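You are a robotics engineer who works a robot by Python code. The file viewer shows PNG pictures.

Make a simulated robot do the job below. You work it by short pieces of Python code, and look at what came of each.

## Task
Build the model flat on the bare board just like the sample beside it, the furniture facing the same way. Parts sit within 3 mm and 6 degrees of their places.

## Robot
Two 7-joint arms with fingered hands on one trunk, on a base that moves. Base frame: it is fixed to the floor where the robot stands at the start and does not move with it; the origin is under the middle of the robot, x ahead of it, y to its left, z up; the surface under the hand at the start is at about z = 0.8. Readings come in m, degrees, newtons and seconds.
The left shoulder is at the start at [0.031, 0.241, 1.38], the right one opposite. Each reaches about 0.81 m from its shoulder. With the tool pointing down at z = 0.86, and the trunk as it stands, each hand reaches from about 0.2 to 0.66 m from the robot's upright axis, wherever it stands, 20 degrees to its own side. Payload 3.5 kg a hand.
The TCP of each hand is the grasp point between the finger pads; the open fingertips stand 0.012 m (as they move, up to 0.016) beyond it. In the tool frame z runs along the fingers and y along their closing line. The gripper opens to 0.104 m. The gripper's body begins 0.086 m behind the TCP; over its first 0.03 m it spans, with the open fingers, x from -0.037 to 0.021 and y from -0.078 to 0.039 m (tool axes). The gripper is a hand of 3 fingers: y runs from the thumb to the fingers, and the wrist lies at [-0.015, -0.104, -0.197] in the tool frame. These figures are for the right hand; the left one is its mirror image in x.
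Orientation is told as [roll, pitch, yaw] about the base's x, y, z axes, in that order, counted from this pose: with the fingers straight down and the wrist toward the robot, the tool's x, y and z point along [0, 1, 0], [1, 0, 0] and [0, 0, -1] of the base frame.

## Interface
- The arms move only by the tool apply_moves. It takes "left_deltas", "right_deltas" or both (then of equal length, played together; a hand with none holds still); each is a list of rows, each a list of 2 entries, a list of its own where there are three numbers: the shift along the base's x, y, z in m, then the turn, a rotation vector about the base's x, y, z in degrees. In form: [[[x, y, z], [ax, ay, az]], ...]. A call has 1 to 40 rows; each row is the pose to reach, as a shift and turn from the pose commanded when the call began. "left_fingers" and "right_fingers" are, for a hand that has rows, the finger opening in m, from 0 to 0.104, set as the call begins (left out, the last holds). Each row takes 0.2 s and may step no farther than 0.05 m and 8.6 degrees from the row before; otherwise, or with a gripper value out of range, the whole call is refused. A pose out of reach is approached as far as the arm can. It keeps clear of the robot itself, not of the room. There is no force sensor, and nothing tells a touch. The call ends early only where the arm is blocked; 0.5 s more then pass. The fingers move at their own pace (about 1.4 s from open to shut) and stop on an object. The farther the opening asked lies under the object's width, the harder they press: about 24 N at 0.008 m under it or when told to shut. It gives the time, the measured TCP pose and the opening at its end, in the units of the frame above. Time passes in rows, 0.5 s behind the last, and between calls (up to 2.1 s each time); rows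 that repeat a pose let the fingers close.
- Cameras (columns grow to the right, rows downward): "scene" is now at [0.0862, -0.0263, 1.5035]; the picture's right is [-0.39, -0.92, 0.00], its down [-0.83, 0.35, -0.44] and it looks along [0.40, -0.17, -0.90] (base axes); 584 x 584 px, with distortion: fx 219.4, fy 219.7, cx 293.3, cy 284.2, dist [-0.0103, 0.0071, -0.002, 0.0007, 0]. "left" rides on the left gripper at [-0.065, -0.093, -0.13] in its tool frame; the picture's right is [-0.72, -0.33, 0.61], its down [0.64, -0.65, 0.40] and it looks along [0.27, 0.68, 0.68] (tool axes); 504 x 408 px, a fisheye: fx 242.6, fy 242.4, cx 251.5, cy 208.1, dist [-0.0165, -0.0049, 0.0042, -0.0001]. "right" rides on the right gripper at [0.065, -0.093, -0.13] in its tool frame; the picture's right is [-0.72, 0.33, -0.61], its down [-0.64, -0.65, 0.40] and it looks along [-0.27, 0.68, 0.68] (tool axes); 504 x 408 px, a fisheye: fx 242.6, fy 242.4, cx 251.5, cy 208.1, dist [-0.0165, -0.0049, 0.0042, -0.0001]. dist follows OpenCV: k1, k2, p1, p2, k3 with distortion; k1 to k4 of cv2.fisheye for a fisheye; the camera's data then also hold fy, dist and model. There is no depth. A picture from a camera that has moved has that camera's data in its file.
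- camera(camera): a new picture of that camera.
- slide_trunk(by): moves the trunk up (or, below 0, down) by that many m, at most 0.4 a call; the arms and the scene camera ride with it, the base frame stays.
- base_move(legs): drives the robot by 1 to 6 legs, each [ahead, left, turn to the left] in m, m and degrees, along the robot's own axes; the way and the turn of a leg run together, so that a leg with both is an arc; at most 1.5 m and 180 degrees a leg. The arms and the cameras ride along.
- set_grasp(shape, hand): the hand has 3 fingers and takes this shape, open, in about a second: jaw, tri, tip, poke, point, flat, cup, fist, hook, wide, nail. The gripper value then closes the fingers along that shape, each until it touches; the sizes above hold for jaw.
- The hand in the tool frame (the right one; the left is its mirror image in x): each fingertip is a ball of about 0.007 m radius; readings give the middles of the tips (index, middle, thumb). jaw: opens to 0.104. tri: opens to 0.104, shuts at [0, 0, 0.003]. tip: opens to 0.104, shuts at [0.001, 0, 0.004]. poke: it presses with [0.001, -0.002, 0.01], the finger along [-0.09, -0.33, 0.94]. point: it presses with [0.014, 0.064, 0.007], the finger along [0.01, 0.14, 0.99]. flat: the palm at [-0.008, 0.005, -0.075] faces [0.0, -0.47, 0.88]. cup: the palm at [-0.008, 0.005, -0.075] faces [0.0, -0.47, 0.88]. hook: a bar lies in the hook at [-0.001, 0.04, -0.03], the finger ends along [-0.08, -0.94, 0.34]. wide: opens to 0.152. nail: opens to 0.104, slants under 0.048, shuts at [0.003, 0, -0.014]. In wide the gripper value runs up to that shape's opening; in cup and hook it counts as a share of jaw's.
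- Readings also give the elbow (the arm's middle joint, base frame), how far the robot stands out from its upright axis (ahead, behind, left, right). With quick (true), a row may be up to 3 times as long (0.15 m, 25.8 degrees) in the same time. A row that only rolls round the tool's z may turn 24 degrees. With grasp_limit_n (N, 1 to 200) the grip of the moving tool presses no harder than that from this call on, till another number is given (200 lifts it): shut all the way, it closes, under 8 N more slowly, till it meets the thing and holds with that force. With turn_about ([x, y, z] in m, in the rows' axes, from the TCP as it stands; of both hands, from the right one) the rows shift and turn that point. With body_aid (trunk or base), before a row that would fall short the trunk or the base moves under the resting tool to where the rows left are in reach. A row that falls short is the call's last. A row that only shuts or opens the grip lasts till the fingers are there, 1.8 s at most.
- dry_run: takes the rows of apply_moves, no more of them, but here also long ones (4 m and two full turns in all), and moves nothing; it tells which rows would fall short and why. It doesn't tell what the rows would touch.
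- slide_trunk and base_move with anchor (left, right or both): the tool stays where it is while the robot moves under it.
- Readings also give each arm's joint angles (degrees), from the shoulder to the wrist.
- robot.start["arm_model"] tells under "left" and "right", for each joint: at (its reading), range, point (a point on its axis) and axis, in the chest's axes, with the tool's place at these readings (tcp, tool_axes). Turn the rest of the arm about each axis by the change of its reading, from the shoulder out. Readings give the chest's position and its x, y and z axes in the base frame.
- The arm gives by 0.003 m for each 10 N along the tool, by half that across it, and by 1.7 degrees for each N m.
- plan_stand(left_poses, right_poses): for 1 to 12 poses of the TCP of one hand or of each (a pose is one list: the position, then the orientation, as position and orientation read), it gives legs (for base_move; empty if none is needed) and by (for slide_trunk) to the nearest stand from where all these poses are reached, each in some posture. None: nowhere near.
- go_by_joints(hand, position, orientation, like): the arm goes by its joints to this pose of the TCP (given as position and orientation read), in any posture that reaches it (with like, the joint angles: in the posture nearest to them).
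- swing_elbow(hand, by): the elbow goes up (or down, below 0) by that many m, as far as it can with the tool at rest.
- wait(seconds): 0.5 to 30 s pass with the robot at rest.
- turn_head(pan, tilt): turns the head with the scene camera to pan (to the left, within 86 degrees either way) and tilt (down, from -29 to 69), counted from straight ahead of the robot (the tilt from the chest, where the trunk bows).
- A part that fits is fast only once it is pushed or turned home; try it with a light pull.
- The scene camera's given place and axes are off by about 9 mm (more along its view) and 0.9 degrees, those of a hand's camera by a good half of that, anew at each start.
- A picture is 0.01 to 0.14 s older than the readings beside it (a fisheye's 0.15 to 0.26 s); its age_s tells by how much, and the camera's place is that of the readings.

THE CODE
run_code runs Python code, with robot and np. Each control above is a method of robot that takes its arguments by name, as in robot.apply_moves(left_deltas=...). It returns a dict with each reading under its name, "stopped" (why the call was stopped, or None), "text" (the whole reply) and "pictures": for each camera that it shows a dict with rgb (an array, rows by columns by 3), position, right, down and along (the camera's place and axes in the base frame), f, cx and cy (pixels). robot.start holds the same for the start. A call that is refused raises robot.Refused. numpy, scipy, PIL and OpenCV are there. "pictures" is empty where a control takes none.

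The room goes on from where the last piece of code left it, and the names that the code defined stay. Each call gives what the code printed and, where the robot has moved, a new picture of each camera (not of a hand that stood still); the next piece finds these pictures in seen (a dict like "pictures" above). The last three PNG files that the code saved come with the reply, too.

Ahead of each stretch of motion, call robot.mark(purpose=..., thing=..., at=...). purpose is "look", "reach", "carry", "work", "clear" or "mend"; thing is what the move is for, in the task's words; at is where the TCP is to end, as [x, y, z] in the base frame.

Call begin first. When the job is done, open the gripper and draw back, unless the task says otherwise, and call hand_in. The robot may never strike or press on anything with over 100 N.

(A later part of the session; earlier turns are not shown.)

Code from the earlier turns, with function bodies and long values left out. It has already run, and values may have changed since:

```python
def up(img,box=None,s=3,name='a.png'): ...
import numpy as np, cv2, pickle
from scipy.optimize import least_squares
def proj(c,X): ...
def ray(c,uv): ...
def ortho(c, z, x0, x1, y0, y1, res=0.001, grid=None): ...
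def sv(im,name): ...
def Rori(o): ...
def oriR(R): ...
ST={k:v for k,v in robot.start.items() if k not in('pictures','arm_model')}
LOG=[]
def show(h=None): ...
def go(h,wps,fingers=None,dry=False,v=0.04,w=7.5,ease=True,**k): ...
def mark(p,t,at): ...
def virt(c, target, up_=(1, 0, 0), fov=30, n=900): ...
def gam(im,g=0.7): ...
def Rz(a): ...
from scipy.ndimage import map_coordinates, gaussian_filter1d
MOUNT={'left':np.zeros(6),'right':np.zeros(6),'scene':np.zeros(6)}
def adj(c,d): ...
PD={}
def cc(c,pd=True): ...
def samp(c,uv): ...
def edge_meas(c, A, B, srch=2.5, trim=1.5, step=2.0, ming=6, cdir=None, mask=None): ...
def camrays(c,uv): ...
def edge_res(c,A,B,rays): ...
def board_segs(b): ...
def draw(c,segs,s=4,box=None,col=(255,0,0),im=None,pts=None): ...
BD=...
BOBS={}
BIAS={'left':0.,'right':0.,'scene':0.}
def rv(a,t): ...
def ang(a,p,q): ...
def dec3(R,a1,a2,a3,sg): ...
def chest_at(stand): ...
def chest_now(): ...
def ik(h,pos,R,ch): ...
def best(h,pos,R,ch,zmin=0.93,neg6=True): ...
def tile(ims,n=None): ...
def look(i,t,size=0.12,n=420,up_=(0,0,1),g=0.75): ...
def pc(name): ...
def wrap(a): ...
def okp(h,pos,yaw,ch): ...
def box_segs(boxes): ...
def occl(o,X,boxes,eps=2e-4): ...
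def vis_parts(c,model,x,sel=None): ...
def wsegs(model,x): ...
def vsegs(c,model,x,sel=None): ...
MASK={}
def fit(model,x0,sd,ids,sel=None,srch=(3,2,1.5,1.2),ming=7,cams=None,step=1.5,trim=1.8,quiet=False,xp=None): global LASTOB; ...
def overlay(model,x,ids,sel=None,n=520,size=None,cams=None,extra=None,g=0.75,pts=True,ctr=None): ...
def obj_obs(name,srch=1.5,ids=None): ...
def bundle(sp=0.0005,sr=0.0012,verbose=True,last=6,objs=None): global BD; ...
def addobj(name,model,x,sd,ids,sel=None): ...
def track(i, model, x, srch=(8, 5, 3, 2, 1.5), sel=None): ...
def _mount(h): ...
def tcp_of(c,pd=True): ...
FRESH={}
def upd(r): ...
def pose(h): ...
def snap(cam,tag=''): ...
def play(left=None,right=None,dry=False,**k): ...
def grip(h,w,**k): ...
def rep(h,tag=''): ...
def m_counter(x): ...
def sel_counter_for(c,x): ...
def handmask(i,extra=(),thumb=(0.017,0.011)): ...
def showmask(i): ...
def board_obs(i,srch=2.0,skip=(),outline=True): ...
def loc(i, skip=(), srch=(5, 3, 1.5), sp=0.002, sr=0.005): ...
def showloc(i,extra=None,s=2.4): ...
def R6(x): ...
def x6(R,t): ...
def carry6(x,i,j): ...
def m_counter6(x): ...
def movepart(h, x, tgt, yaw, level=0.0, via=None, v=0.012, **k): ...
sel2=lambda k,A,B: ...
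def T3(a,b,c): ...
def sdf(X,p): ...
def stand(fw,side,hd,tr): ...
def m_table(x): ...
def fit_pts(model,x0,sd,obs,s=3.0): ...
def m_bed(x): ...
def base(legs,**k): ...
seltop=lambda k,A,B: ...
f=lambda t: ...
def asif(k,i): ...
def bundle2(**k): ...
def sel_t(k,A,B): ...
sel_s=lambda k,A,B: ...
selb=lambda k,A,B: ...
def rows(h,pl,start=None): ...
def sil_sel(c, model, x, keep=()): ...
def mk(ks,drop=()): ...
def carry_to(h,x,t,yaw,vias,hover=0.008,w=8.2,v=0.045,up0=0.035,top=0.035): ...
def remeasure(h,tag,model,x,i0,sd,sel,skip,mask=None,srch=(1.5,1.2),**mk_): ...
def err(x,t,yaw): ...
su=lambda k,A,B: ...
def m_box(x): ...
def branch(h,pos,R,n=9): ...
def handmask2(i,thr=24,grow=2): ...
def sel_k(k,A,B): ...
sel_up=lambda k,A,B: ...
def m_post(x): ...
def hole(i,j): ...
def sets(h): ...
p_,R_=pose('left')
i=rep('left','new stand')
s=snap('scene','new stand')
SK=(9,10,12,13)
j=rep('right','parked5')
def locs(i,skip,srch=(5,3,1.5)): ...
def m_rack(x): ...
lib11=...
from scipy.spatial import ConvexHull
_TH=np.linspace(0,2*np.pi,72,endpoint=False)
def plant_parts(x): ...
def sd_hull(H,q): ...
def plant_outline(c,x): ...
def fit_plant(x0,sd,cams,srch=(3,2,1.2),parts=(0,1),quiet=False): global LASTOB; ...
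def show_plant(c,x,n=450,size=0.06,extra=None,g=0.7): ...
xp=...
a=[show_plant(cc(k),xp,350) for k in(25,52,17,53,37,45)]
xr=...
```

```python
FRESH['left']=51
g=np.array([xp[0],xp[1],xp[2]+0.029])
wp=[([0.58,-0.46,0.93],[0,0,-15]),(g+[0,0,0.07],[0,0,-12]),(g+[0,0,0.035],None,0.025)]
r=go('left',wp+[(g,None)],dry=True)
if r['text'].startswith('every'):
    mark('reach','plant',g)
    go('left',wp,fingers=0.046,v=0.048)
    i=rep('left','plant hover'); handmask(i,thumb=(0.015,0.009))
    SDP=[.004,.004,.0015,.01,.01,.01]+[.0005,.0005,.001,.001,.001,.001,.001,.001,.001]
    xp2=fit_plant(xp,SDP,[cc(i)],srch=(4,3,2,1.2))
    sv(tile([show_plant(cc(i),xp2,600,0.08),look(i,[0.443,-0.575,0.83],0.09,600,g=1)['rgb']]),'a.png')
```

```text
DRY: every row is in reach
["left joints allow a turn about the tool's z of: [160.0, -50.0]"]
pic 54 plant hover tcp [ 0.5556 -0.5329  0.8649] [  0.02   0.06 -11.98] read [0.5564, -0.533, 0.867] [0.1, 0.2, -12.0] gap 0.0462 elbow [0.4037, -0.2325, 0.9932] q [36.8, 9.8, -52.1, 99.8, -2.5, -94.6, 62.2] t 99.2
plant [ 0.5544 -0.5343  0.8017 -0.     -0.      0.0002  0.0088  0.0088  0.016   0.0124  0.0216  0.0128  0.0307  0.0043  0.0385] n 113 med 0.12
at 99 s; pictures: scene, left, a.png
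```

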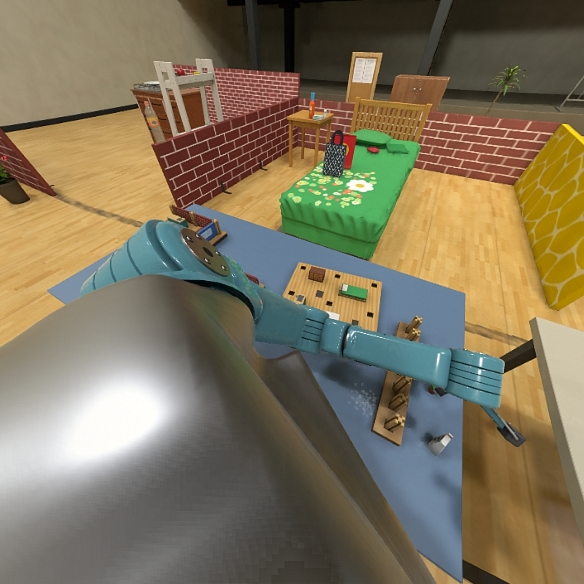

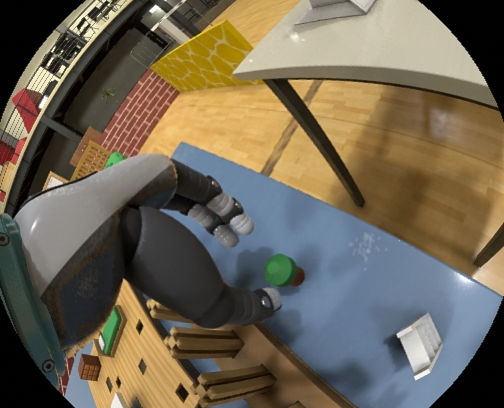

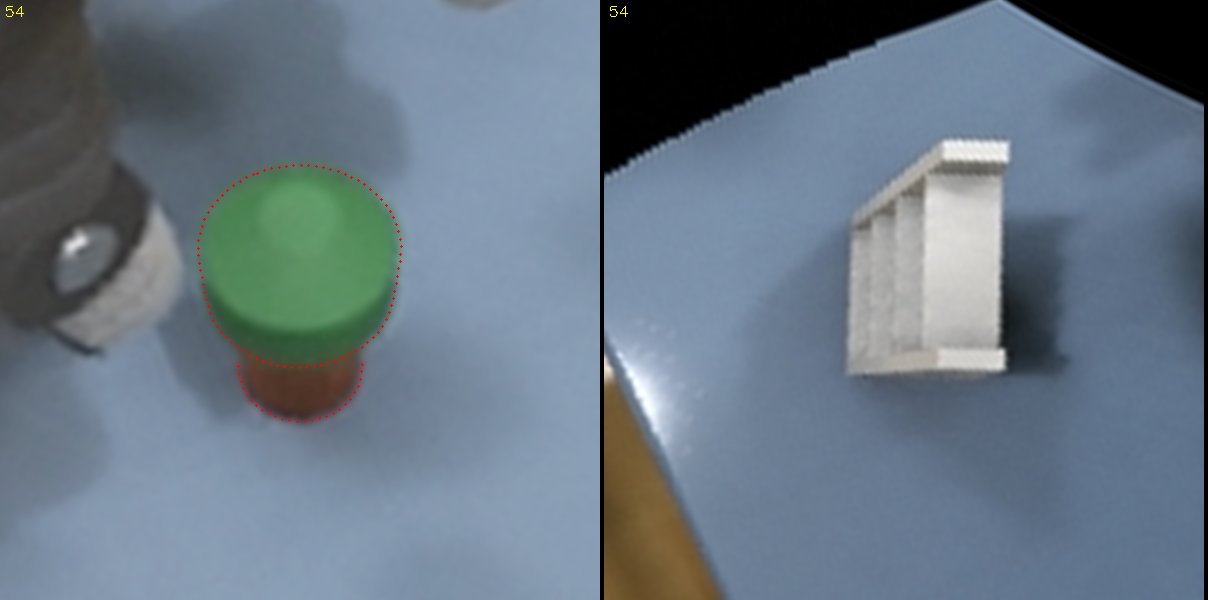

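```python
g=np.array([xp2[0],xp2[1],xp2[2]+0.0295])+Rori([0,0,-12])@[-0.0018,0,0]
mark('reach','plant',g)
go('left',[(g+[0,0,0.018],[0,0,-12],0.015),(g,None,0.01)])
i=rep('left','plant around'); handmask(i,thumb=(0.015,0.009))
SDP=[.004,.004,.001,.01,.01,.01]+[1e-5]*9
xp3=fit_plant(xp2,SDP,[cc(i)],srch=(4,3,2,1.2)); p_,R_=tcp_of(i); e=R_.T@(xp3[:3]-p_); print('in tool',e)
a=[show_plant(cc(i),xp3,600,0.08)]
if abs(e[1])<0.003 and -0.001<e[0]<0.0045 and 0.027<e[2]<0.0335:
    grip('left',0.015,grasp_limit_n=7)
    i=rep('left','plant gripped'); handmask2(i); iP=i; print(ST['left_fingertips'])
    xp4=fit_plant(xp3,[.003,.003,.0007,.01,2,2]+[1e-5]*9,[cc(i)],srch=(3,2,1.2)); a+=[show_plant(cc(i),xp4,600,0.08)]
sv(tile(a),'a.png')
```

```text
["left joints allow a turn about the tool's z of: [150.0, -60.0]"]
pic 55 plant around tcp [ 0.5541 -0.5364  0.8315] [  0.07   0.02 -12.01] read [0.5543, -0.5357, 0.8324] [0.1, 0.2, -12.0] gap 0.0462 elbow [0.395, -0.231, 0.9863] q [34.6, 9.3, -53.3, 94.9, -4.7, -88.8, 63.9] t 100.4
plant [ 0.5548 -0.5347  0.8035 -0.     -0.0003  0.0009  0.0088  0.0088  0.016   0.0124  0.0216  0.0128  0.0307  0.0043  0.0385] n 109 med 0.19
in tool [0.00180009 0.00038656 0.02799928]
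["left joints allow a turn about the tool's z of: [150.0, -60.0]"]
pic 56 plant gripped tcp [ 0.554  -0.5367  0.8318] [  0.04   0.02 -12.01] read [0.5543, -0.536, 0.8326] [0.1, 0.2, -12.0] gap 0.0213 elbow [0.395, -0.231, 0.9863] q [34.6, 9.3, -53.3, 94.9, -4.7, -88.9, 63.9] t 101.5
[[-0.0068, 0.017, 0.0038], [0.0104, 0.0161, 0.0046], [0.0, -0.0176, 0.0028]]
plant [ 0.5531 -0.5354  0.8034 -0.      0.3492  0.9     0.0088  0.0088  0.016   0.0124  0.0216  0.0128  0.0307  0.0043  0.0385] n 41 med 0.12
at 101 s; pictures: scene, left, a.png
```

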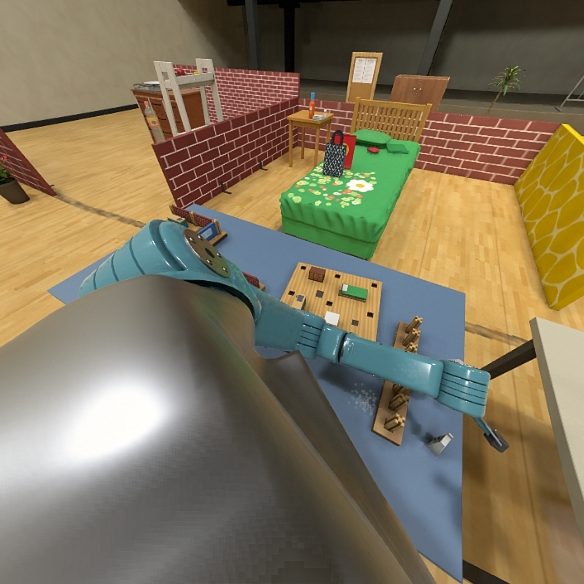

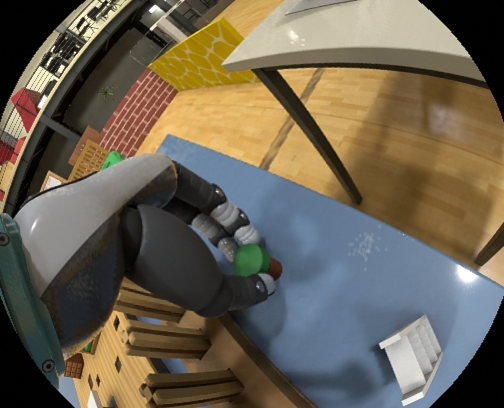

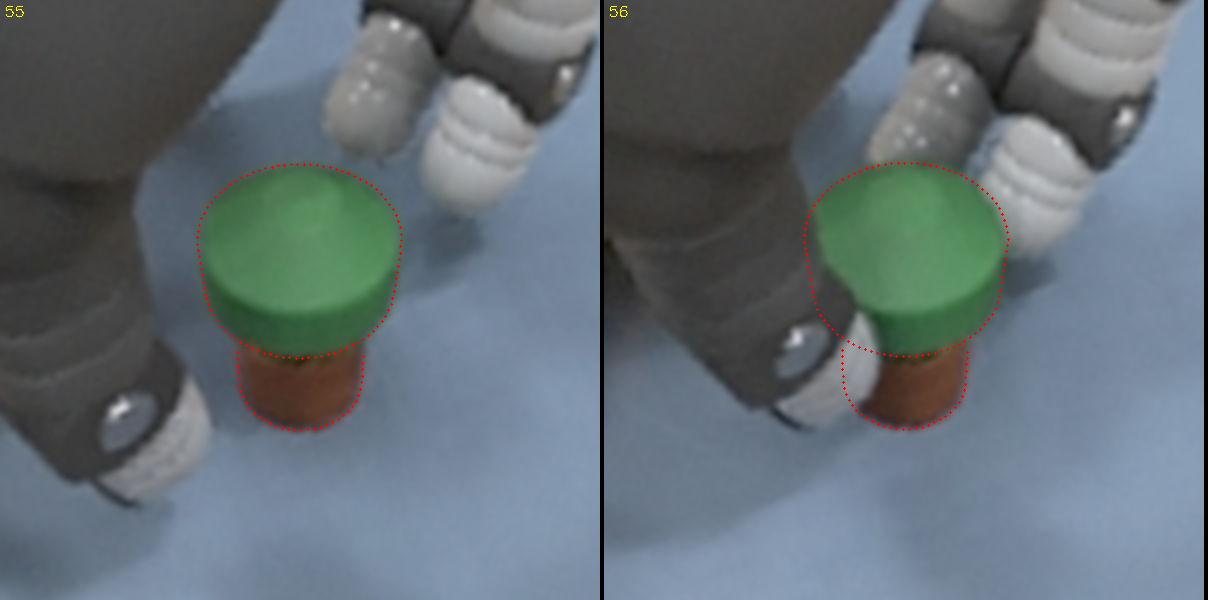

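```python
xr[10]=0.066
POSTS_LEFT=list(range(7))
def m_rack_now(x):
    R,t,bx=m_rack(x); return R,t,[bx[0]]+[bx[1+k] for k in POSTS_LEFT]
sel_r=lambda k,A,B:(k<12 and min(A[2],B[2])>-0.001) or (k>=12 and abs(A[2]-B[2])>0.01)
def loc2(i,objs,skip=(),srch=(4,2.5,1.2),sp=0.002,sr=0.004,board=True):
    S=board_segs(BD); M=MOUNT[LOG[i]['cam']]; d=PD.get(i,np.zeros(6)).copy(); bi=BIAS[LOG[i]['cam']]
    for s in srch:
        c=cc(i); A=[];B=[];ry=[];b_=[];w=[];pts=[]
        if board and board_obs(i,s,skip): k,r_,uv=BOBS[i]; A+=list(S[k,0]);B+=list(S[k,1]);ry+=list(r_);b_+=[bi]*len(k);w+=[1]*len(k);pts+=list(uv)
        nb=len(A)
        for model,x,sel,wt in objs:
            SO=wsegs(model,x)
            for k,a,b in vis_parts(c,model,x,sel):
                e=SO[k,1]-SO[k,0]
                if (SO[k].mean(0)-c['position'])@c['along']<0.02: continue
                m=edge_meas(c,SO[k,0]+e*a,SO[k,0]+e*b,srch=s,ming=7,mask=MASK.get(i),step=3)
                if len(m): A+=[SO[k,0]]*len(m);B+=[SO[k,1]]*len(m);ry+=list(camrays(c,m));b_+=[0]*len(m);w+=[wt]*len(m);pts+=list(m)
        A,B,ry,b_,w=map(np.array,(A,B,ry,b_,w))
        def f(d):
            e=(edge_res(adj(LOG[i],M+d),A,B,ry)-b_)/0.3; return np.r_[w*np.sign(e)*np.sqrt(np.log1p(e*e)),d[:3]/sp,d[3:]/sr]
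        r=least_squares(f,d,x_scale=1e-3); d=r.x; PD[i]=d
    e=edge_res(cc(i),A,B,ry)-b_; p_,R_=tcp_of(i); p0,R0=tcp_of(i,False); global LOCPTS; LOCPTS=np.array(pts)
    print('loc2',i,'n',nb,len(e)-nb,'med %.2f'%np.median(np.abs(e)),'out',int((np.abs(e)>0.6).sum()),'tcp',p_.round(4),oriR(R_).round(2),'vs given',((p_-p0)*1000).round(1),(oriR(R_)-oriR(R0)).round(2))
def showloc2(i,objs,extra=None,s=2.4):
    c=cc(i); bx=[0,0,504,408]; segs=[sg for sg in board_segs(BD) if (sg.mean(0)-c['position'])@c['along']>0.02]
    for model,x,sel,_ in objs: segs+=[sg for sg in vsegs(c,model,x,sel) if (np.mean(sg,0)-c['position'])@c['along']>0.02]
    im=draw(c,segs,s,bx,pts=LOCPTS)
    if extra is not None: im=draw(c,extra,s,bx,col=(0,255,0),im=im)
    return im
RK=[(m_rack_now,xr,sel_r,0.6)]
for k in(54,55,56): handmask2(k); loc2(k,RK,skip=SK)
sv(showloc2(56,RK),'a.png')
handmask(54,thumb=(0.015,0.009)); handmask(55,thumb=(0.015,0.009))
x0=xp2.copy(); x0[2]=0.8005
xq=fit_plant(x0,[.003,.003,.0003,.01,.01,.01]+[.0005,.0005,1e-5,.001,.002,.001,.002,1e-5,1e-5],[cc(54),cc(55),cc(52),cc(25)],srch=(3,2,1.2))
xp4=fit_plant(xq,[.003,.003,.0003,.01,1,1]+[1e-5]*9,[cc(56)],srch=(3,2,1.2)); p_,R_=tcp_of(56); print(R_.T@(xp4[:3]-p_))
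sv(tile([show_plant(cc(54),xq,450,0.06),show_plant(cc(55),xq,450,0.06),show_plant(cc(56),xp4,450,0.06)]),'b.png')
```

```text
loc2 54 n 52 105 med 0.08 out 3 tcp [ 0.5566 -0.5344  0.8668] [  0.13   0.01 -11.9 ] vs given [ 0.9 -1.5  1.9] [ 0.1  -0.05  0.08]
loc2 55 n 31 129 med 0.10 out 1 tcp [ 0.5544 -0.5377  0.8313] [  0.07  -0.08 -12.  ] vs given [ 0.3 -1.3 -0.2] [-0.   -0.1   0.01]
loc2 56 n 29 134 med 0.12 out 5 tcp [ 0.5545 -0.5377  0.8308] [  0.1   -0.1  -12.01] vs given [ 0.5 -1.1 -1. ] [ 0.05 -0.12 -0.  ]
plant [ 0.5568 -0.5351  0.8004 -0.     -0.0001  0.0003  0.0089  0.009   0.016   0.0128  0.0229  0.013   0.0316  0.0043  0.0385] n 309 med 0.13
plant [ 0.5551 -0.5359  0.8003 -0.      0.467  -0.0441  0.0089  0.009   0.016   0.0128  0.0229  0.013   0.0316  0.0043  0.0385] n 43 med 0.12
[0.00183645 0.00012741 0.03044959]
at 101 s; pictures: a.png, b.png
```

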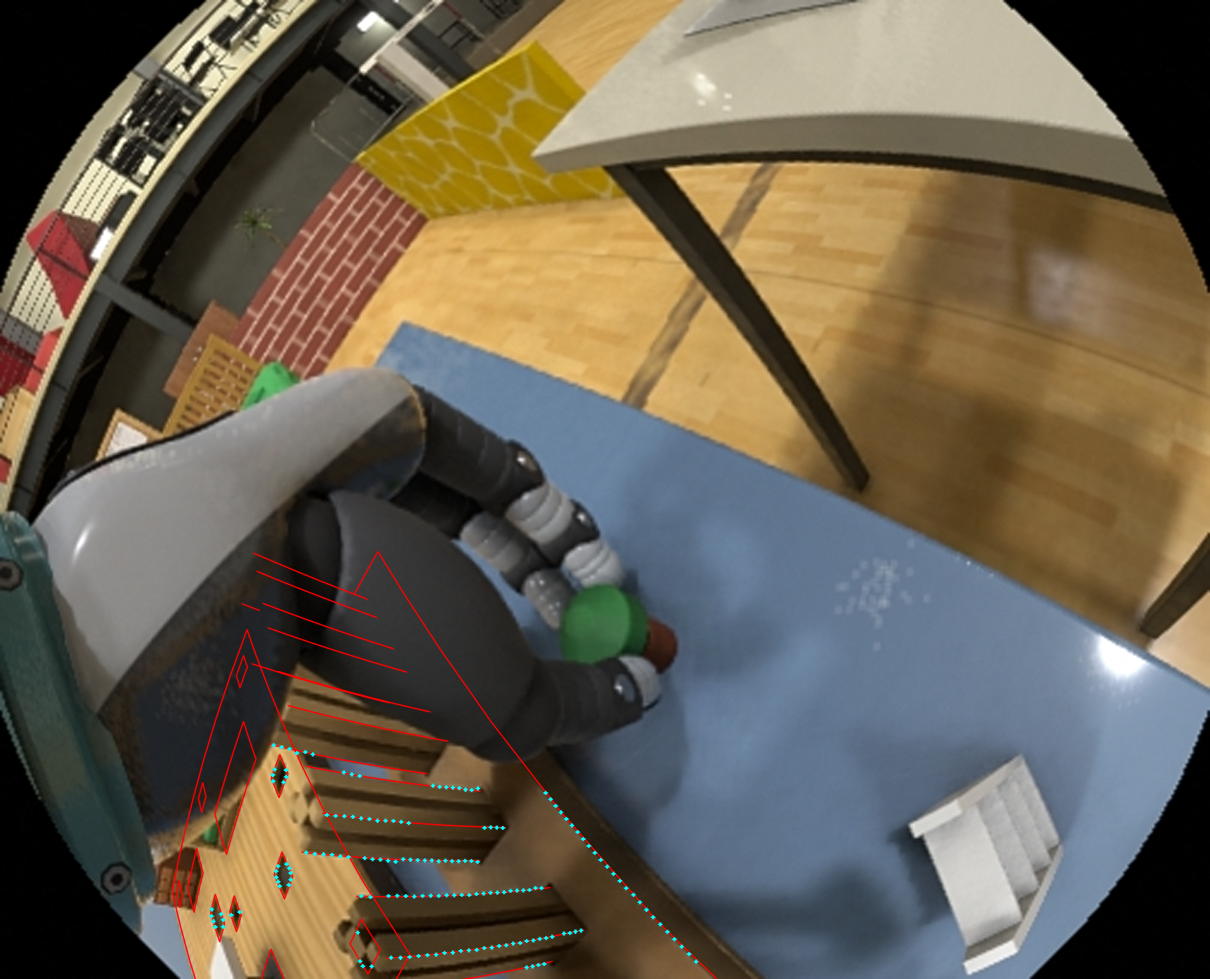

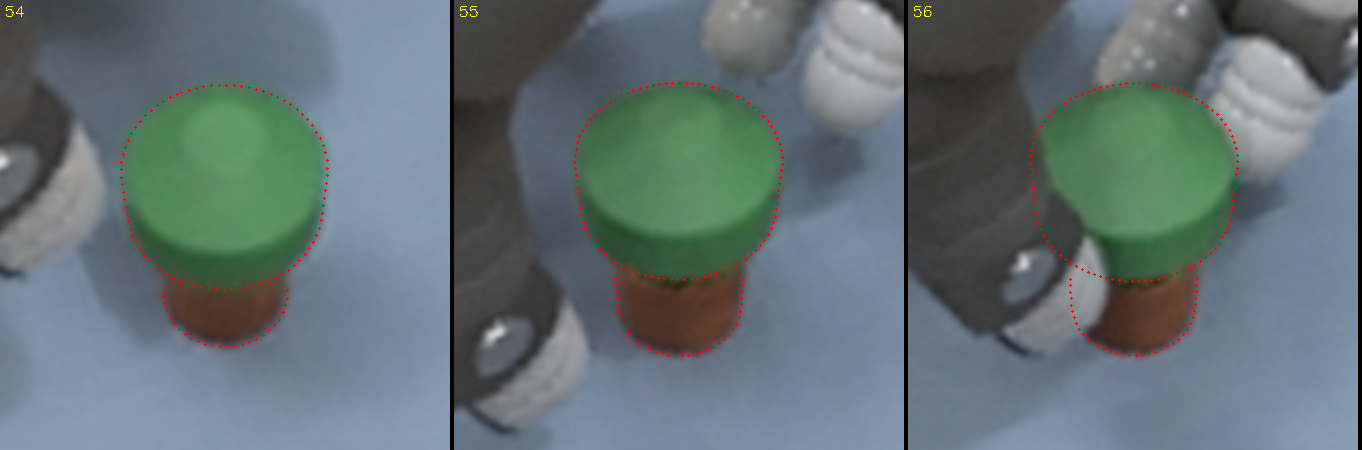

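```python
FRESH['left']=56; t=pc('plant'); mark('carry','plant',t+[0,0,0.028])
xp4[3]=0
ok=carry_to('left',xp4,t,15,[([0.557,-0.52,0.935],[0,0,-10]),([0.585,-0.385,0.935],[0,0,-2])],up0=0.07,top=0.04)
if ok:
    i=rep('left','plant over pocket'); handmask(i,thumb=(0.015,0.009)); loc2(i,RK,skip=SK+(14,)); sv(showloc2(i,RK),'b.png')
    xa=carry6(xp4,iP,i); err(xa,t,15); handmask2(i)
    xp5=fit_plant(xa,[.001,.001,.0003,.01,1,1]+[1e-5]*9,[cc(i)],srch=(1.5,1.0)); err(xp5,t,15)
    sv(tile([show_plant(cc(i),xa,600,0.06,extra=board_segs(BD)[56:60]),show_plant(cc(i),xp5,600,0.06,g=0.5)]),'a.png')
```

```text
DRY: every row is in reach
["left joints allow a turn about the tool's z of: [240.0, -70.0]"]
pic 57 plant over pocket tcp [ 0.6    -0.2915  0.8588] [ 0.05 -0.13  2.98] read [0.602, -0.291, 0.8594] [-0.1, -0.1, 3.0] gap 0.0202 elbow [0.3665, -0.0391, 1.008] q [12.9, 41.1, -26.6, 122.5, 7.2, -89.0, 64.1] t 104.5
loc2 57 n 102 275 med 0.10 out 7 tcp [ 0.6018 -0.2923  0.8599] [ 0.05 -0.25  2.95] vs given [ 1.8 -0.7  1.1] [ 0.   -0.12 -0.03]
 error u,v,z mm [-0.01 -0.79  8.67] yaw -0.04 tilt [ 0.42 -0.07]
plant [ 0.6019 -0.2906  0.8295 14.9623  0.0574  0.438   0.0089  0.009   0.016   0.0128  0.0229  0.013   0.0316  0.0043  0.0385] n 55 med 0.12
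 error u,v,z mm [-0.18 -0.98  8.67] yaw -0.04 tilt [0.06 0.44]
at 105 s; pictures: scene, left, b.png, a.png
```

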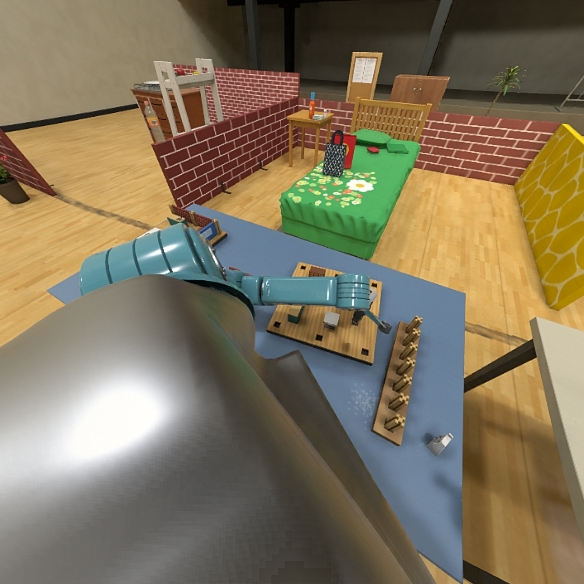

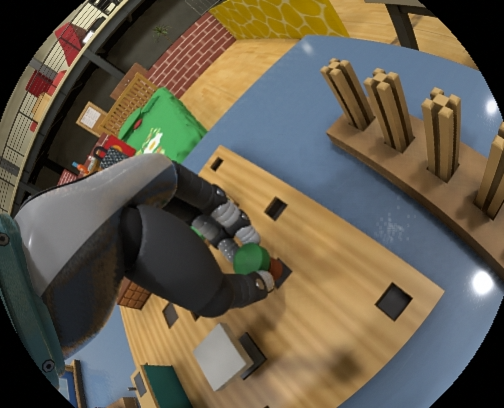

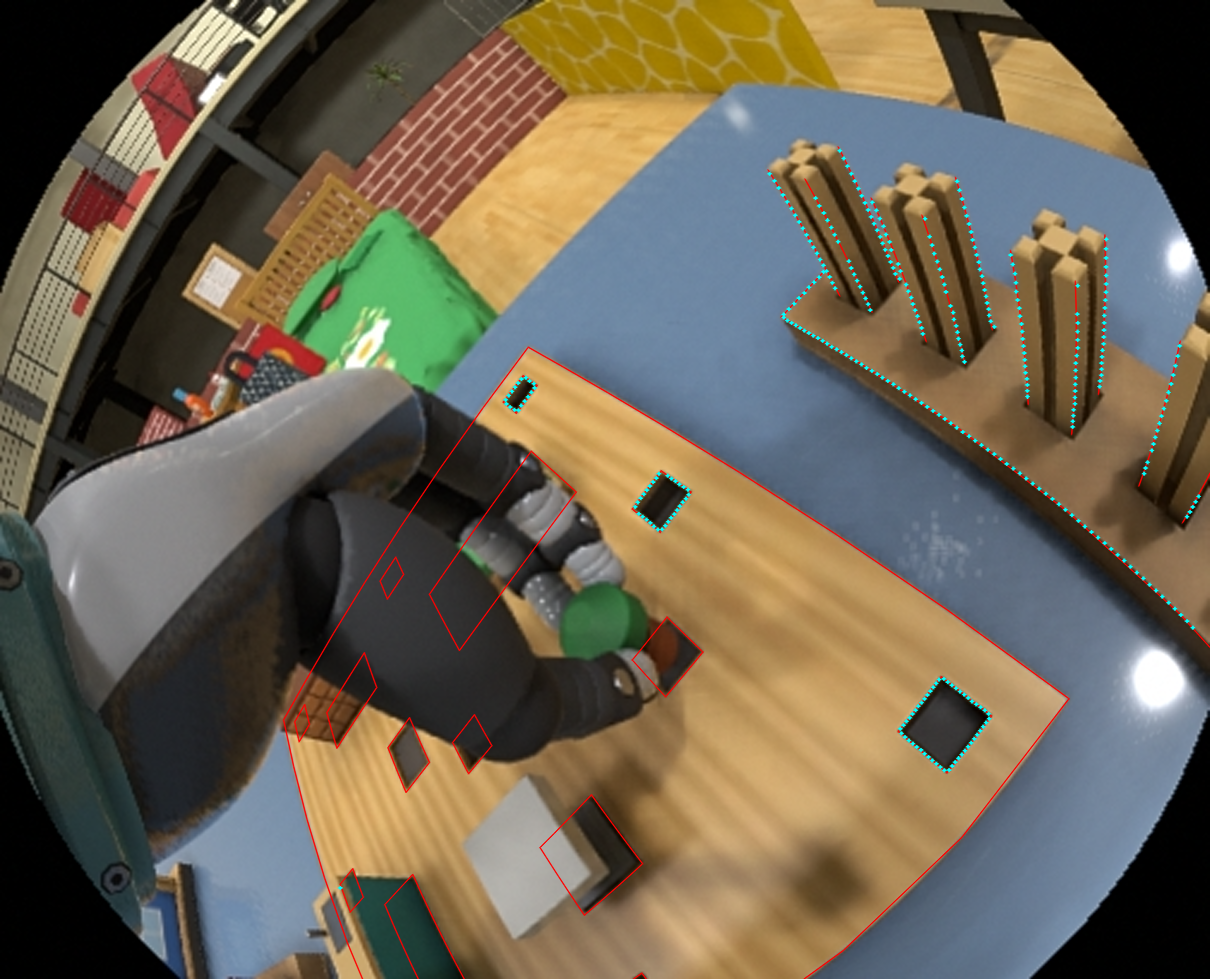

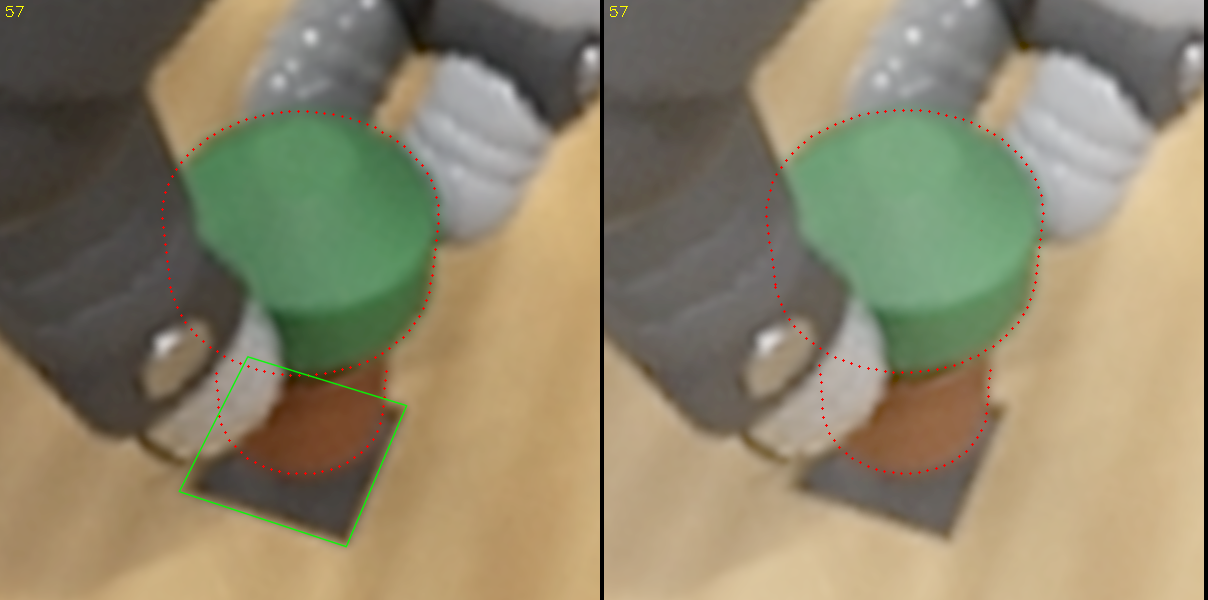

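```python
xm=(xa+xp5)/2
movepart('left',xm,t+[0,0,0.0012],15,v=0.004,ease=False)
i=rep('left','plant at rim'); handmask(i,thumb=(0.015,0.009)); loc2(i,RK,skip=SK+(14,))
xa=carry6(xm,57,i); e=err(xa,t,15)
a=[show_plant(cc(i),xa,600,0.06,extra=board_segs(BD)[56:60])]
if np.abs(e[:2]).max()<0.0009:
    i0=i
    movepart('left',xa,t+[0,0,-0.003],15,v=0.0025,ease=False)
    i=rep('left','plant in'); handmask(i,thumb=(0.015,0.009)); loc2(i,RK,skip=SK+(14,))
    xa=carry6(xa,i0,i); e=err(xa,t,15); handmask2(i)
    xf=fit_plant(xa,[.001,.001,.001,.01,1,1]+[1e-5]*9,[cc(i)],srch=(1.5,1.0),parts=(1,)); err(xf,t,15)
    a+=[show_plant(cc(i),xa,600,0.06,extra=board_segs(BD)[56:60])]
sv(tile(a),'a.png')
sv(tile([look(k,[0.443,-0.575,0.83],0.09,600,g=1)['rgb'] for k in (55,53)]),'b.png')
```

```text
["left joints allow a turn about the tool's z of: [240.0, -40.0]"]
pic 58 plant at rim tcp [ 0.6013 -0.2896  0.852 ] [ 0.09 -0.21  2.9 ] read [0.6013, -0.29, 0.8527] [0.1, 0.0, 2.9] gap 0.0202 elbow [0.3632, -0.0382, 1.0103] q [12.2, 41.0, -26.9, 121.7, 6.5, -87.7, 64.3] t 105.2
loc2 58 n 100 289 med 0.09 out 5 tcp [ 0.6006 -0.2918  0.8534] [ 0.09 -0.17  2.93] vs given [-0.6 -2.3  1.4] [0.   0.04 0.03]
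 error u,v,z mm [-1.1  -0.02  2.19] yaw -0.06 tilt [0.28 0.26]
at 105 s; pictures: scene, left, a.png, b.png
```

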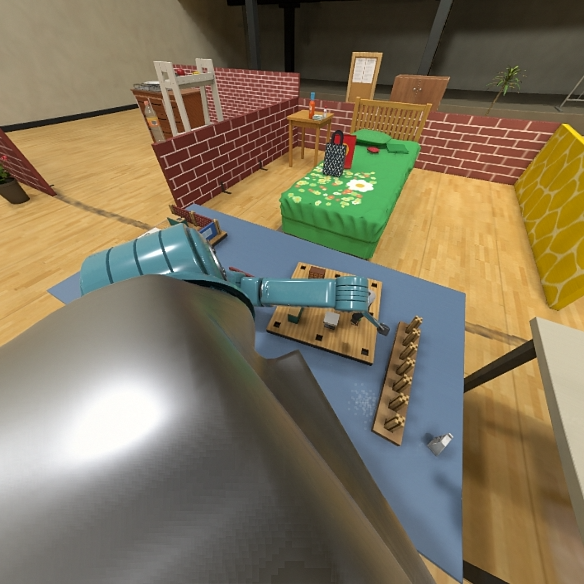

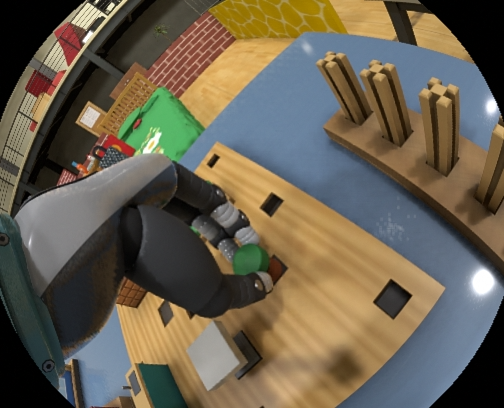

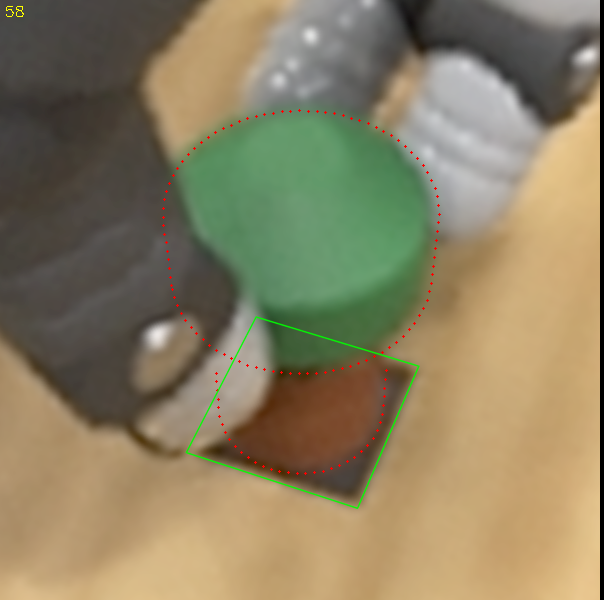

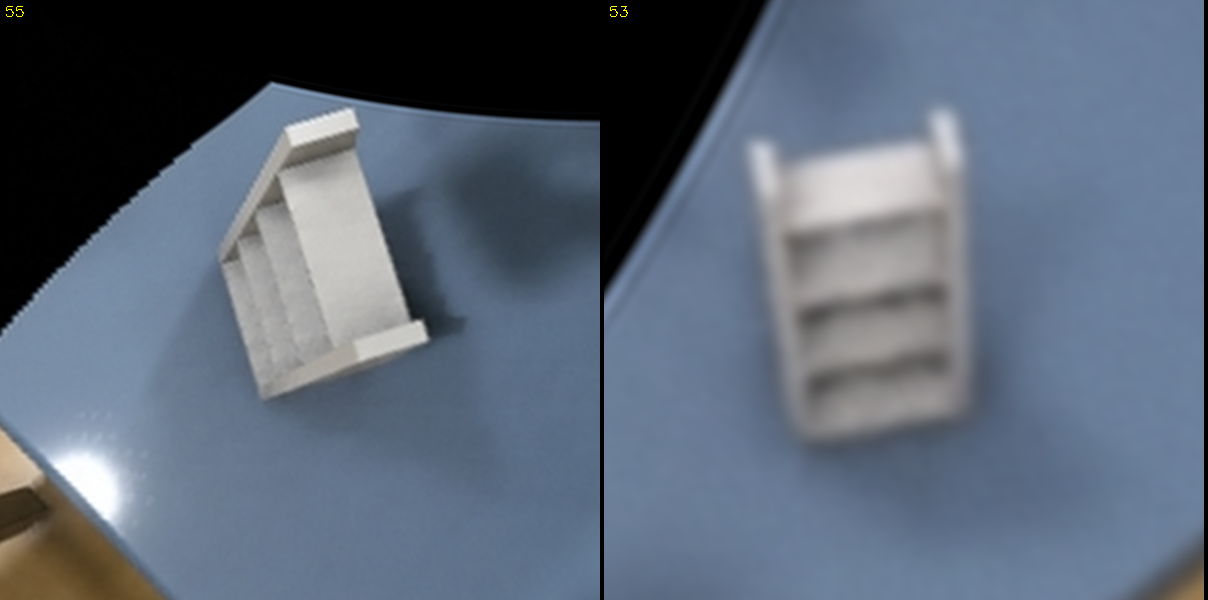

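```python
def shift(a,b,box):
    A=cv2.cvtColor(LOG[a]['rgb'],cv2.COLOR_RGB2GRAY).astype(np.float32); B=cv2.cvtColor(LOG[b]['rgb'],cv2.COLOR_RGB2GRAY).astype(np.float32)
    hp=lambda I:(I-cv2.GaussianBlur(I,(0,0),3))/(cv2.GaussianBlur(I,(0,0),3)+10)
    A=hp(A);B=hp(B); T=A[box[1]:box[3],box[0]:box[2]]; W=np.array([[1,0,box[0]],[0,1,box[1]]],np.float32)
    try: cc_,W=cv2.findTransformECC(T,B,W,cv2.MOTION_TRANSLATION,(3,100,1e-5),None,1)
    except Exception as e: return None
    return (W[:,2]-box[:2]).round(2),round(cc_,2)
for a,b in((56,57),(57,58),(28,29),(29,30),(30,31),(45,46),(37,38)):
    print(a,b,'screw',shift(a,b,(0,228,14,250)),'screw2',shift(a,b,(38,355,58,376)),'thumb root',shift(a,b,(112,200,150,280)),'thumb knuckle',shift(a,b,(250,276,268,296) if a>50 else (256,286,272,306)))
print([LOG[k]['st']['left_fingertips'] for k in(56,57,58)])
handmask2(58); xf=fit_plant(xa,[.001,.001,.0003,.01,1,1]+[1e-5]*9,[cc(58)],srch=(2,1.5,1.0),parts=(1,)); err(xf,t,15)
xf=fit_plant(xa,[.001,.001,.0003,.01,1,1]+[1e-5]*9,[cc(58)],srch=(2,1.5,1.0)); err(xf,t,15)
sv(tile([cv2.resize(LOG[k]['rgb'][190:320,180:310],None,fx=5,fy=5,interpolation=cv2.INTER_CUBIC) for k in(57,58)]),'a.png')
```

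```text
56 57 screw (array([ 0.09, -0.03]), 0.96) screw2 (array([-0.02, -0.04]), 0.99) thumb root (array([-0.08,  0.04]), 0.94) thumb knuckle (array([-0.45, -2.14]), 0.94)
57 58 screw (array([ 0.03, -0.03]), 0.99) screw2 (array([-0.01,  0.01]), 0.99) thumb root (array([ 0.15, -0.02]), 0.97) thumb knuckle (array([-1.23,  0.79]), 0.97)
28 29 screw (array([-0.1 , -0.09]), 0.89) screw2 (array([0.03, 0.05]), 0.98) thumb root (array([-0.01, -0.1 ]), 0.91) thumb knuckle (array([-0.1 , -0.25]), 0.97)
29 30 screw (array([0.05, 0.02]), 0.95) screw2 (array([ 0.02, -0.05]), 0.98) thumb root (array([-0.05,  0.03]), 0.92) thumb knuckle (array([ 0.1 , -0.38]), 0.92)
30 31 screw (array([-0.  ,  0.01]), 0.99) screw2 (array([-0.01,  0.01]), 0.99) thumb root (array([-0.03,  0.04]), 0.97) thumb knuckle (array([0.01, 0.01]), 1.0)
45 46 screw (array([-0.02, -0.02]), 0.99) screw2 (array([-0.01, -0.  ]), 1.0) thumb root (array([-0.02,  0.  ]), 0.97) thumb knuckle (array([-0.04, -0.07]), 0.99)
37 38 screw (array([ 0.05, -0.02]), 0.99) screw2 (array([-0.01,  0.03]), 1.0) thumb root (array([-0.09, -0.06]), 0.97) thumb knuckle (array([ 0.43, -0.1 ]), 0.94)
[[[-0.0068, 0.017, 0.0038], [0.0104, 0.0161, 0.0046], [0.0, -0.0176, 0.0028]], [[-0.006, 0.0164, 0.0041], [0.0118, 0.0144, 0.0053], [0.0001, -0.0181, 0.001]], [[-0.006, 0.0164, 0.0041], [0.0118, 0.0144, 0.0053], [0.0014, -0.0178, 0.002]]]
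plant [ 0.6007 -0.2895  0.823  14.9447  0.2227  0.7255  0.0089  0.009   0.016   0.0128  0.0229  0.013   0.0316  0.0043  0.0385] n 35 med 0.14
 error u,v,z mm [-0.94  0.51  2.18] yaw -0.06 tilt [0.22 0.73]
plant [ 0.5999 -0.2897  0.8231 14.9447 -0.1234  2.0046  0.0089  0.009   0.016   0.0128  0.0229  0.013   0.0316  0.0043  0.0385] n 61 med 0.18
 error u,v,z mm [-1.8   0.58  2.29] yaw -0.06 tilt [-0.12  2.  ]
at 105 s; pictures: a.png
```

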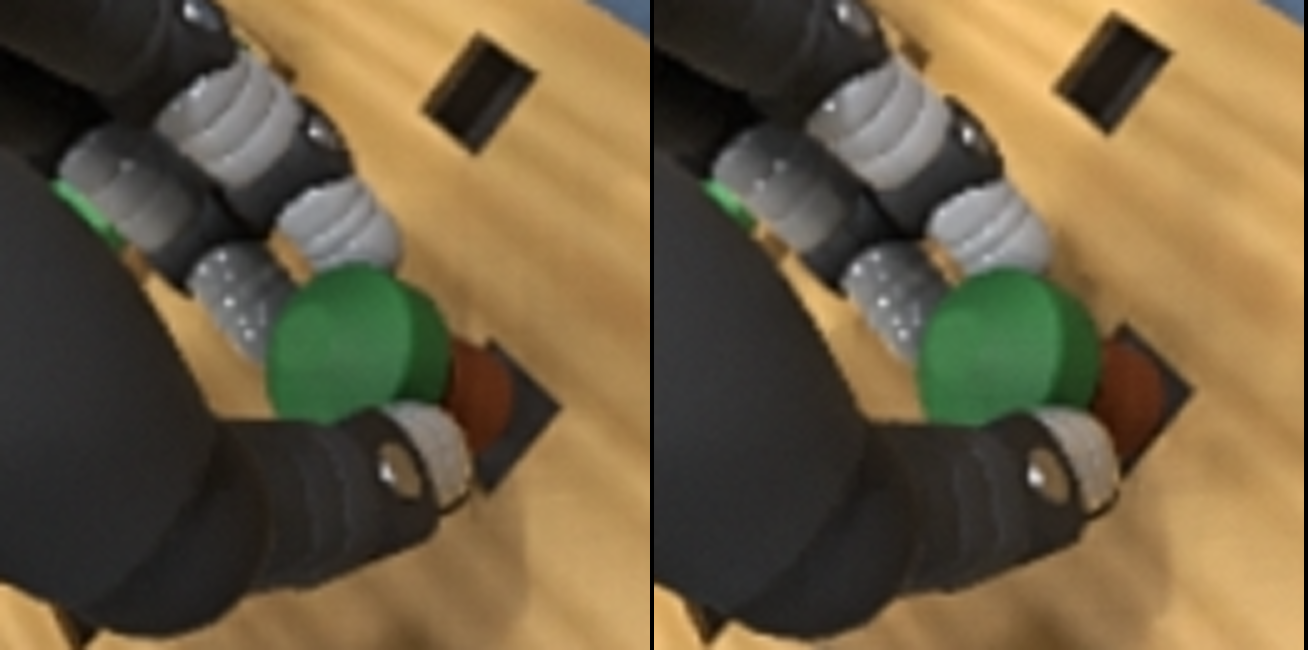

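```python
xm=xf.copy(); xm[:3]=t+Rz(BD[3])@[-0.0014,0.00055,0.0022]; xm[4:6]=[0,1.0]
movepart('left',xm,t+[0,0,-0.003],15,via=[t+[0,0,0.0006]],v=0.002,ease=False)
i=rep('left','plant in'); handmask(i,thumb=(0.015,0.009)); loc2(i,RK,skip=SK+(14,))
xa=carry6(xm,58,i); e=err(xa,t,15); handmask2(i)
xf=fit_plant(xa,[.001,.001,.001,.01,1,1]+[1e-5]*9,[cc(i)],srch=(1.5,1.0),parts=(1,)); err(xf,t,15)
sv(tile([show_plant(cc(i),xa,600,0.06,extra=board_segs(BD)[56:60]),look(i,t+[0,0,0.012],0.05,600,g=0.5)['rgb']]),'a.png')
```

```text
["left joints allow a turn about the tool's z of: [240.0, -70.0]"]
pic 59 plant in tcp [ 0.6016 -0.2905  0.8476] [ 0.07 -0.1   3.02] read [0.6026, -0.291, 0.8498] [0.0, -0.1, 3.0] gap 0.0202 elbow [0.3581, -0.0421, 1.005] q [12.2, 40.7, -27.1, 120.9, 6.2, -87.0, 64.3] t 106.0
loc2 59 n 104 293 med 0.09 out 11 tcp [ 0.6024 -0.2919  0.8487] [ 0.09 -0.22  2.94] vs given [ 0.8 -1.4  1.1] [ 0.02 -0.12 -0.08]
 error u,v,z mm [ 0.22 -0.15 -2.47] yaw -0.05 tilt [0.   0.96]
plant [ 0.6021 -0.2895  0.818  14.9499 -0.3676  1.226   0.0089  0.009   0.016   0.0128  0.0229  0.013   0.0316  0.0043  0.0385] n 30 med 0.15
 error u,v,z mm [ 0.45  0.06 -2.74] yaw -0.05 tilt [-0.37  1.23]
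at 106 s; pictures: scene, left, a.png
```

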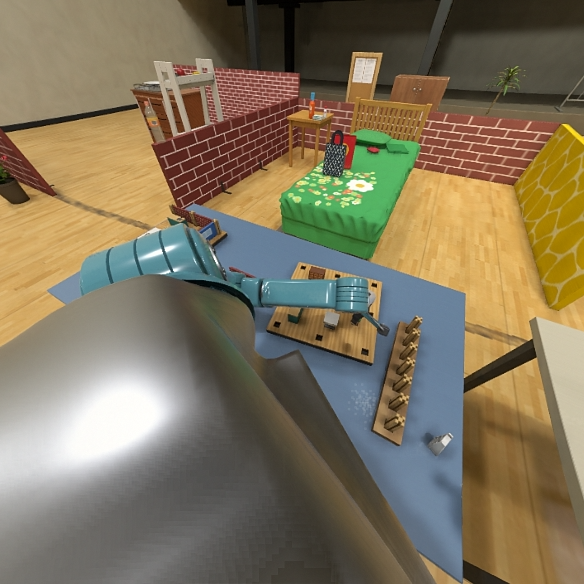

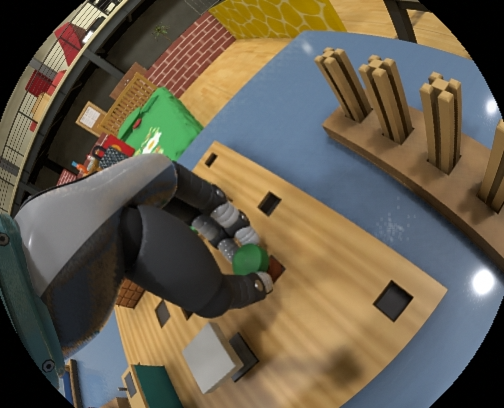

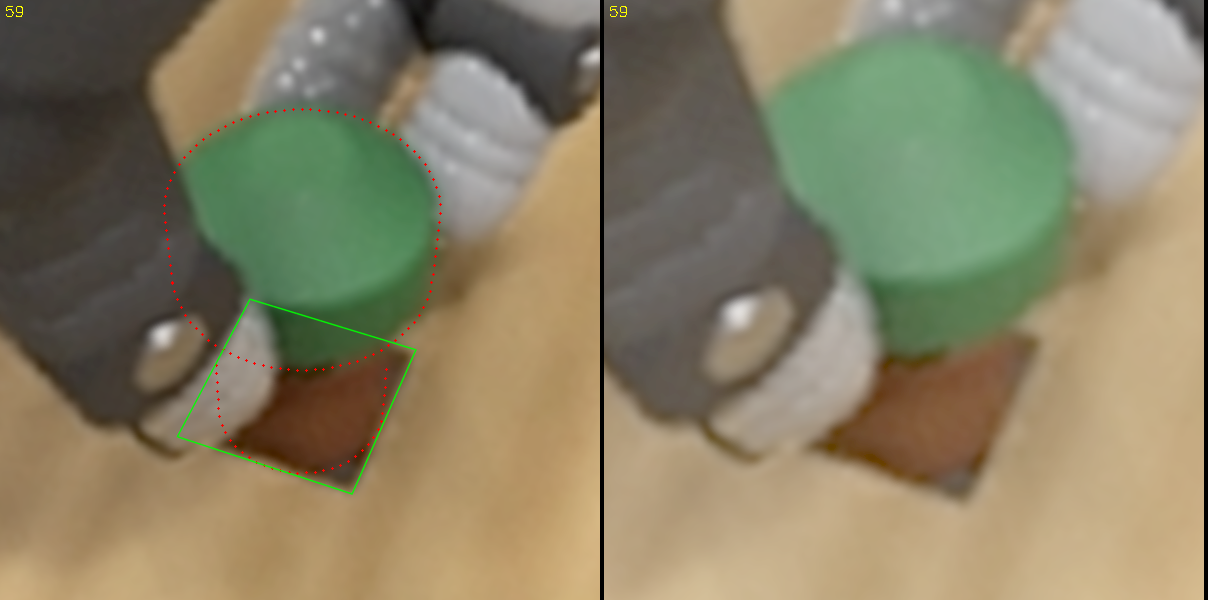

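```python
# ladder frame: x = the way the steps face, y = width; origin at the middle of the foot
def lad_pts(x):
    D,W,H,dt,th=x[6:11]; P_={}
    for s,n in((1,'L'),(-1,'R')):
        for yy,m in((W/2,'o'),(W/2-th,'i')):
            P_[n+m+'bb']=[-D/2,s*yy,0]; P_[n+m+'bf']=[D/2,s*yy,0]; P_[n+m+'tb']=[-D/2,s*yy,H]; P_[n+m+'tf']=[-D/2+dt,s*yy,H]
    R=R6(x); return {k:R@np.array(v)+x[:3] for k,v in P_.items()}
V55=look(55,[0.443,-0.575,0.83],0.09,600,g=1); V54=look(54,[0.443,-0.575,0.83],0.09,600,g=1); V52=look(52,[0.443,-0.575,0.83],0.09,420,g=1); V48=look(48,[0.443,-0.575,0.83],0.09,420,g=1)
# steps face -102 deg: L (left of that heading) is the far plate
ob=[(V55,'Rotf',(287,128)),(V55,'Rotb',(352,107)),(V55,'Ritb',(359,126)),(V55,'Ritf',(293,148)),(V55,'Litf',(354,340)),(V55,'Litb',(422,319)),(V55,'Lotb',(430,340)),(V55,'Lotf',(360,362)),(V55,'Robf',(220,252)),(V55,'Lobf',(262,400)),
 (V52,'Robb',(621-424,350)),(V52,'Robf',(714-424,308)),(V52,'Rotb',(612-424,212)),(V52,'Rotf',(657-424,200)),(V52,'Lotb',(560-424,98)),(V52,'Lotf',(599-424,86))]
x0=np.array([0.4417,-0.578,0.8005,-102,0,0,0.022,0.028,0.062,0.008,0.003]); sd=np.array([.005,.005,.0003,5,.01,.01,.0002,.0002,.004,.002,.001])
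f=lambda y:np.r_[np.concatenate([(proj(c,lad_pts(x0+y*sd)[k])[0]-uv)/(2 if c is V55 else 4) for c,k,uv in ob]),y]
r_=least_squares(f,np.zeros(11)); xl=x0+r_.x*sd; print(xl.round(4),np.abs(r_.fun).max())
LSEG=[(n+'o'+a,n+'o'+b) for n in'LR' for a,b in(('bb','bf'),('bf','tf'),('tf','tb'),('tb','bb'))]+[(n+'i'+a,n+'i'+b) for n in'LR' for a,b in(('bf','tf'),('tf','tb'))]+[(n+'o'+a,n+'i'+a) for n in'LR' for a in('tf','tb')]+[('Lobf','Robf'),('Lobb','Robb')]
def lad_segs(x,L=None): P_=lad_pts(x); return np.array([(P_[a],P_[b]) for a,b in (L or LSEG)])
def show_segs(c,segs,ctr,size,n=600,extra=None,g=0.8,pts=None):
    d=np.linalg.norm(ctr-c['position']); v=virt(c,ctr,(0.01,0,1),np.degrees(2*np.arctan(size/2/d)),n); v['rgb']=gam(v['rgb'],g)
    im=draw(v,segs,1,[0,0,n,n])
    if extra is not None: im=draw(v,extra,1,[0,0,n,n],col=(0,255,0),im=im)
    if pts is not None and len(pts):
        for q in proj(v,c['position']+ray(c,pts)*d): cv2.circle(im,tuple(q.round().astype(int)),1,(0,255,255),-1)
    cv2.putText(im,str(c['id']),(4,16),0,0.5,(255,255,0),1); return im
sv(tile([show_segs(cc(k),lad_segs(xl),xl[:3]+[0,0,0.03],0.085,420) for k in(54,55,56,52,53,50)],3),'a.png')
```

```text
[   0.4415   -0.5743    0.8007 -108.4475   -0.        0.0007    0.022     0.0281    0.0616    0.008     0.0025] 1.9812717444691401
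at 106 s; pictures: a.png
```

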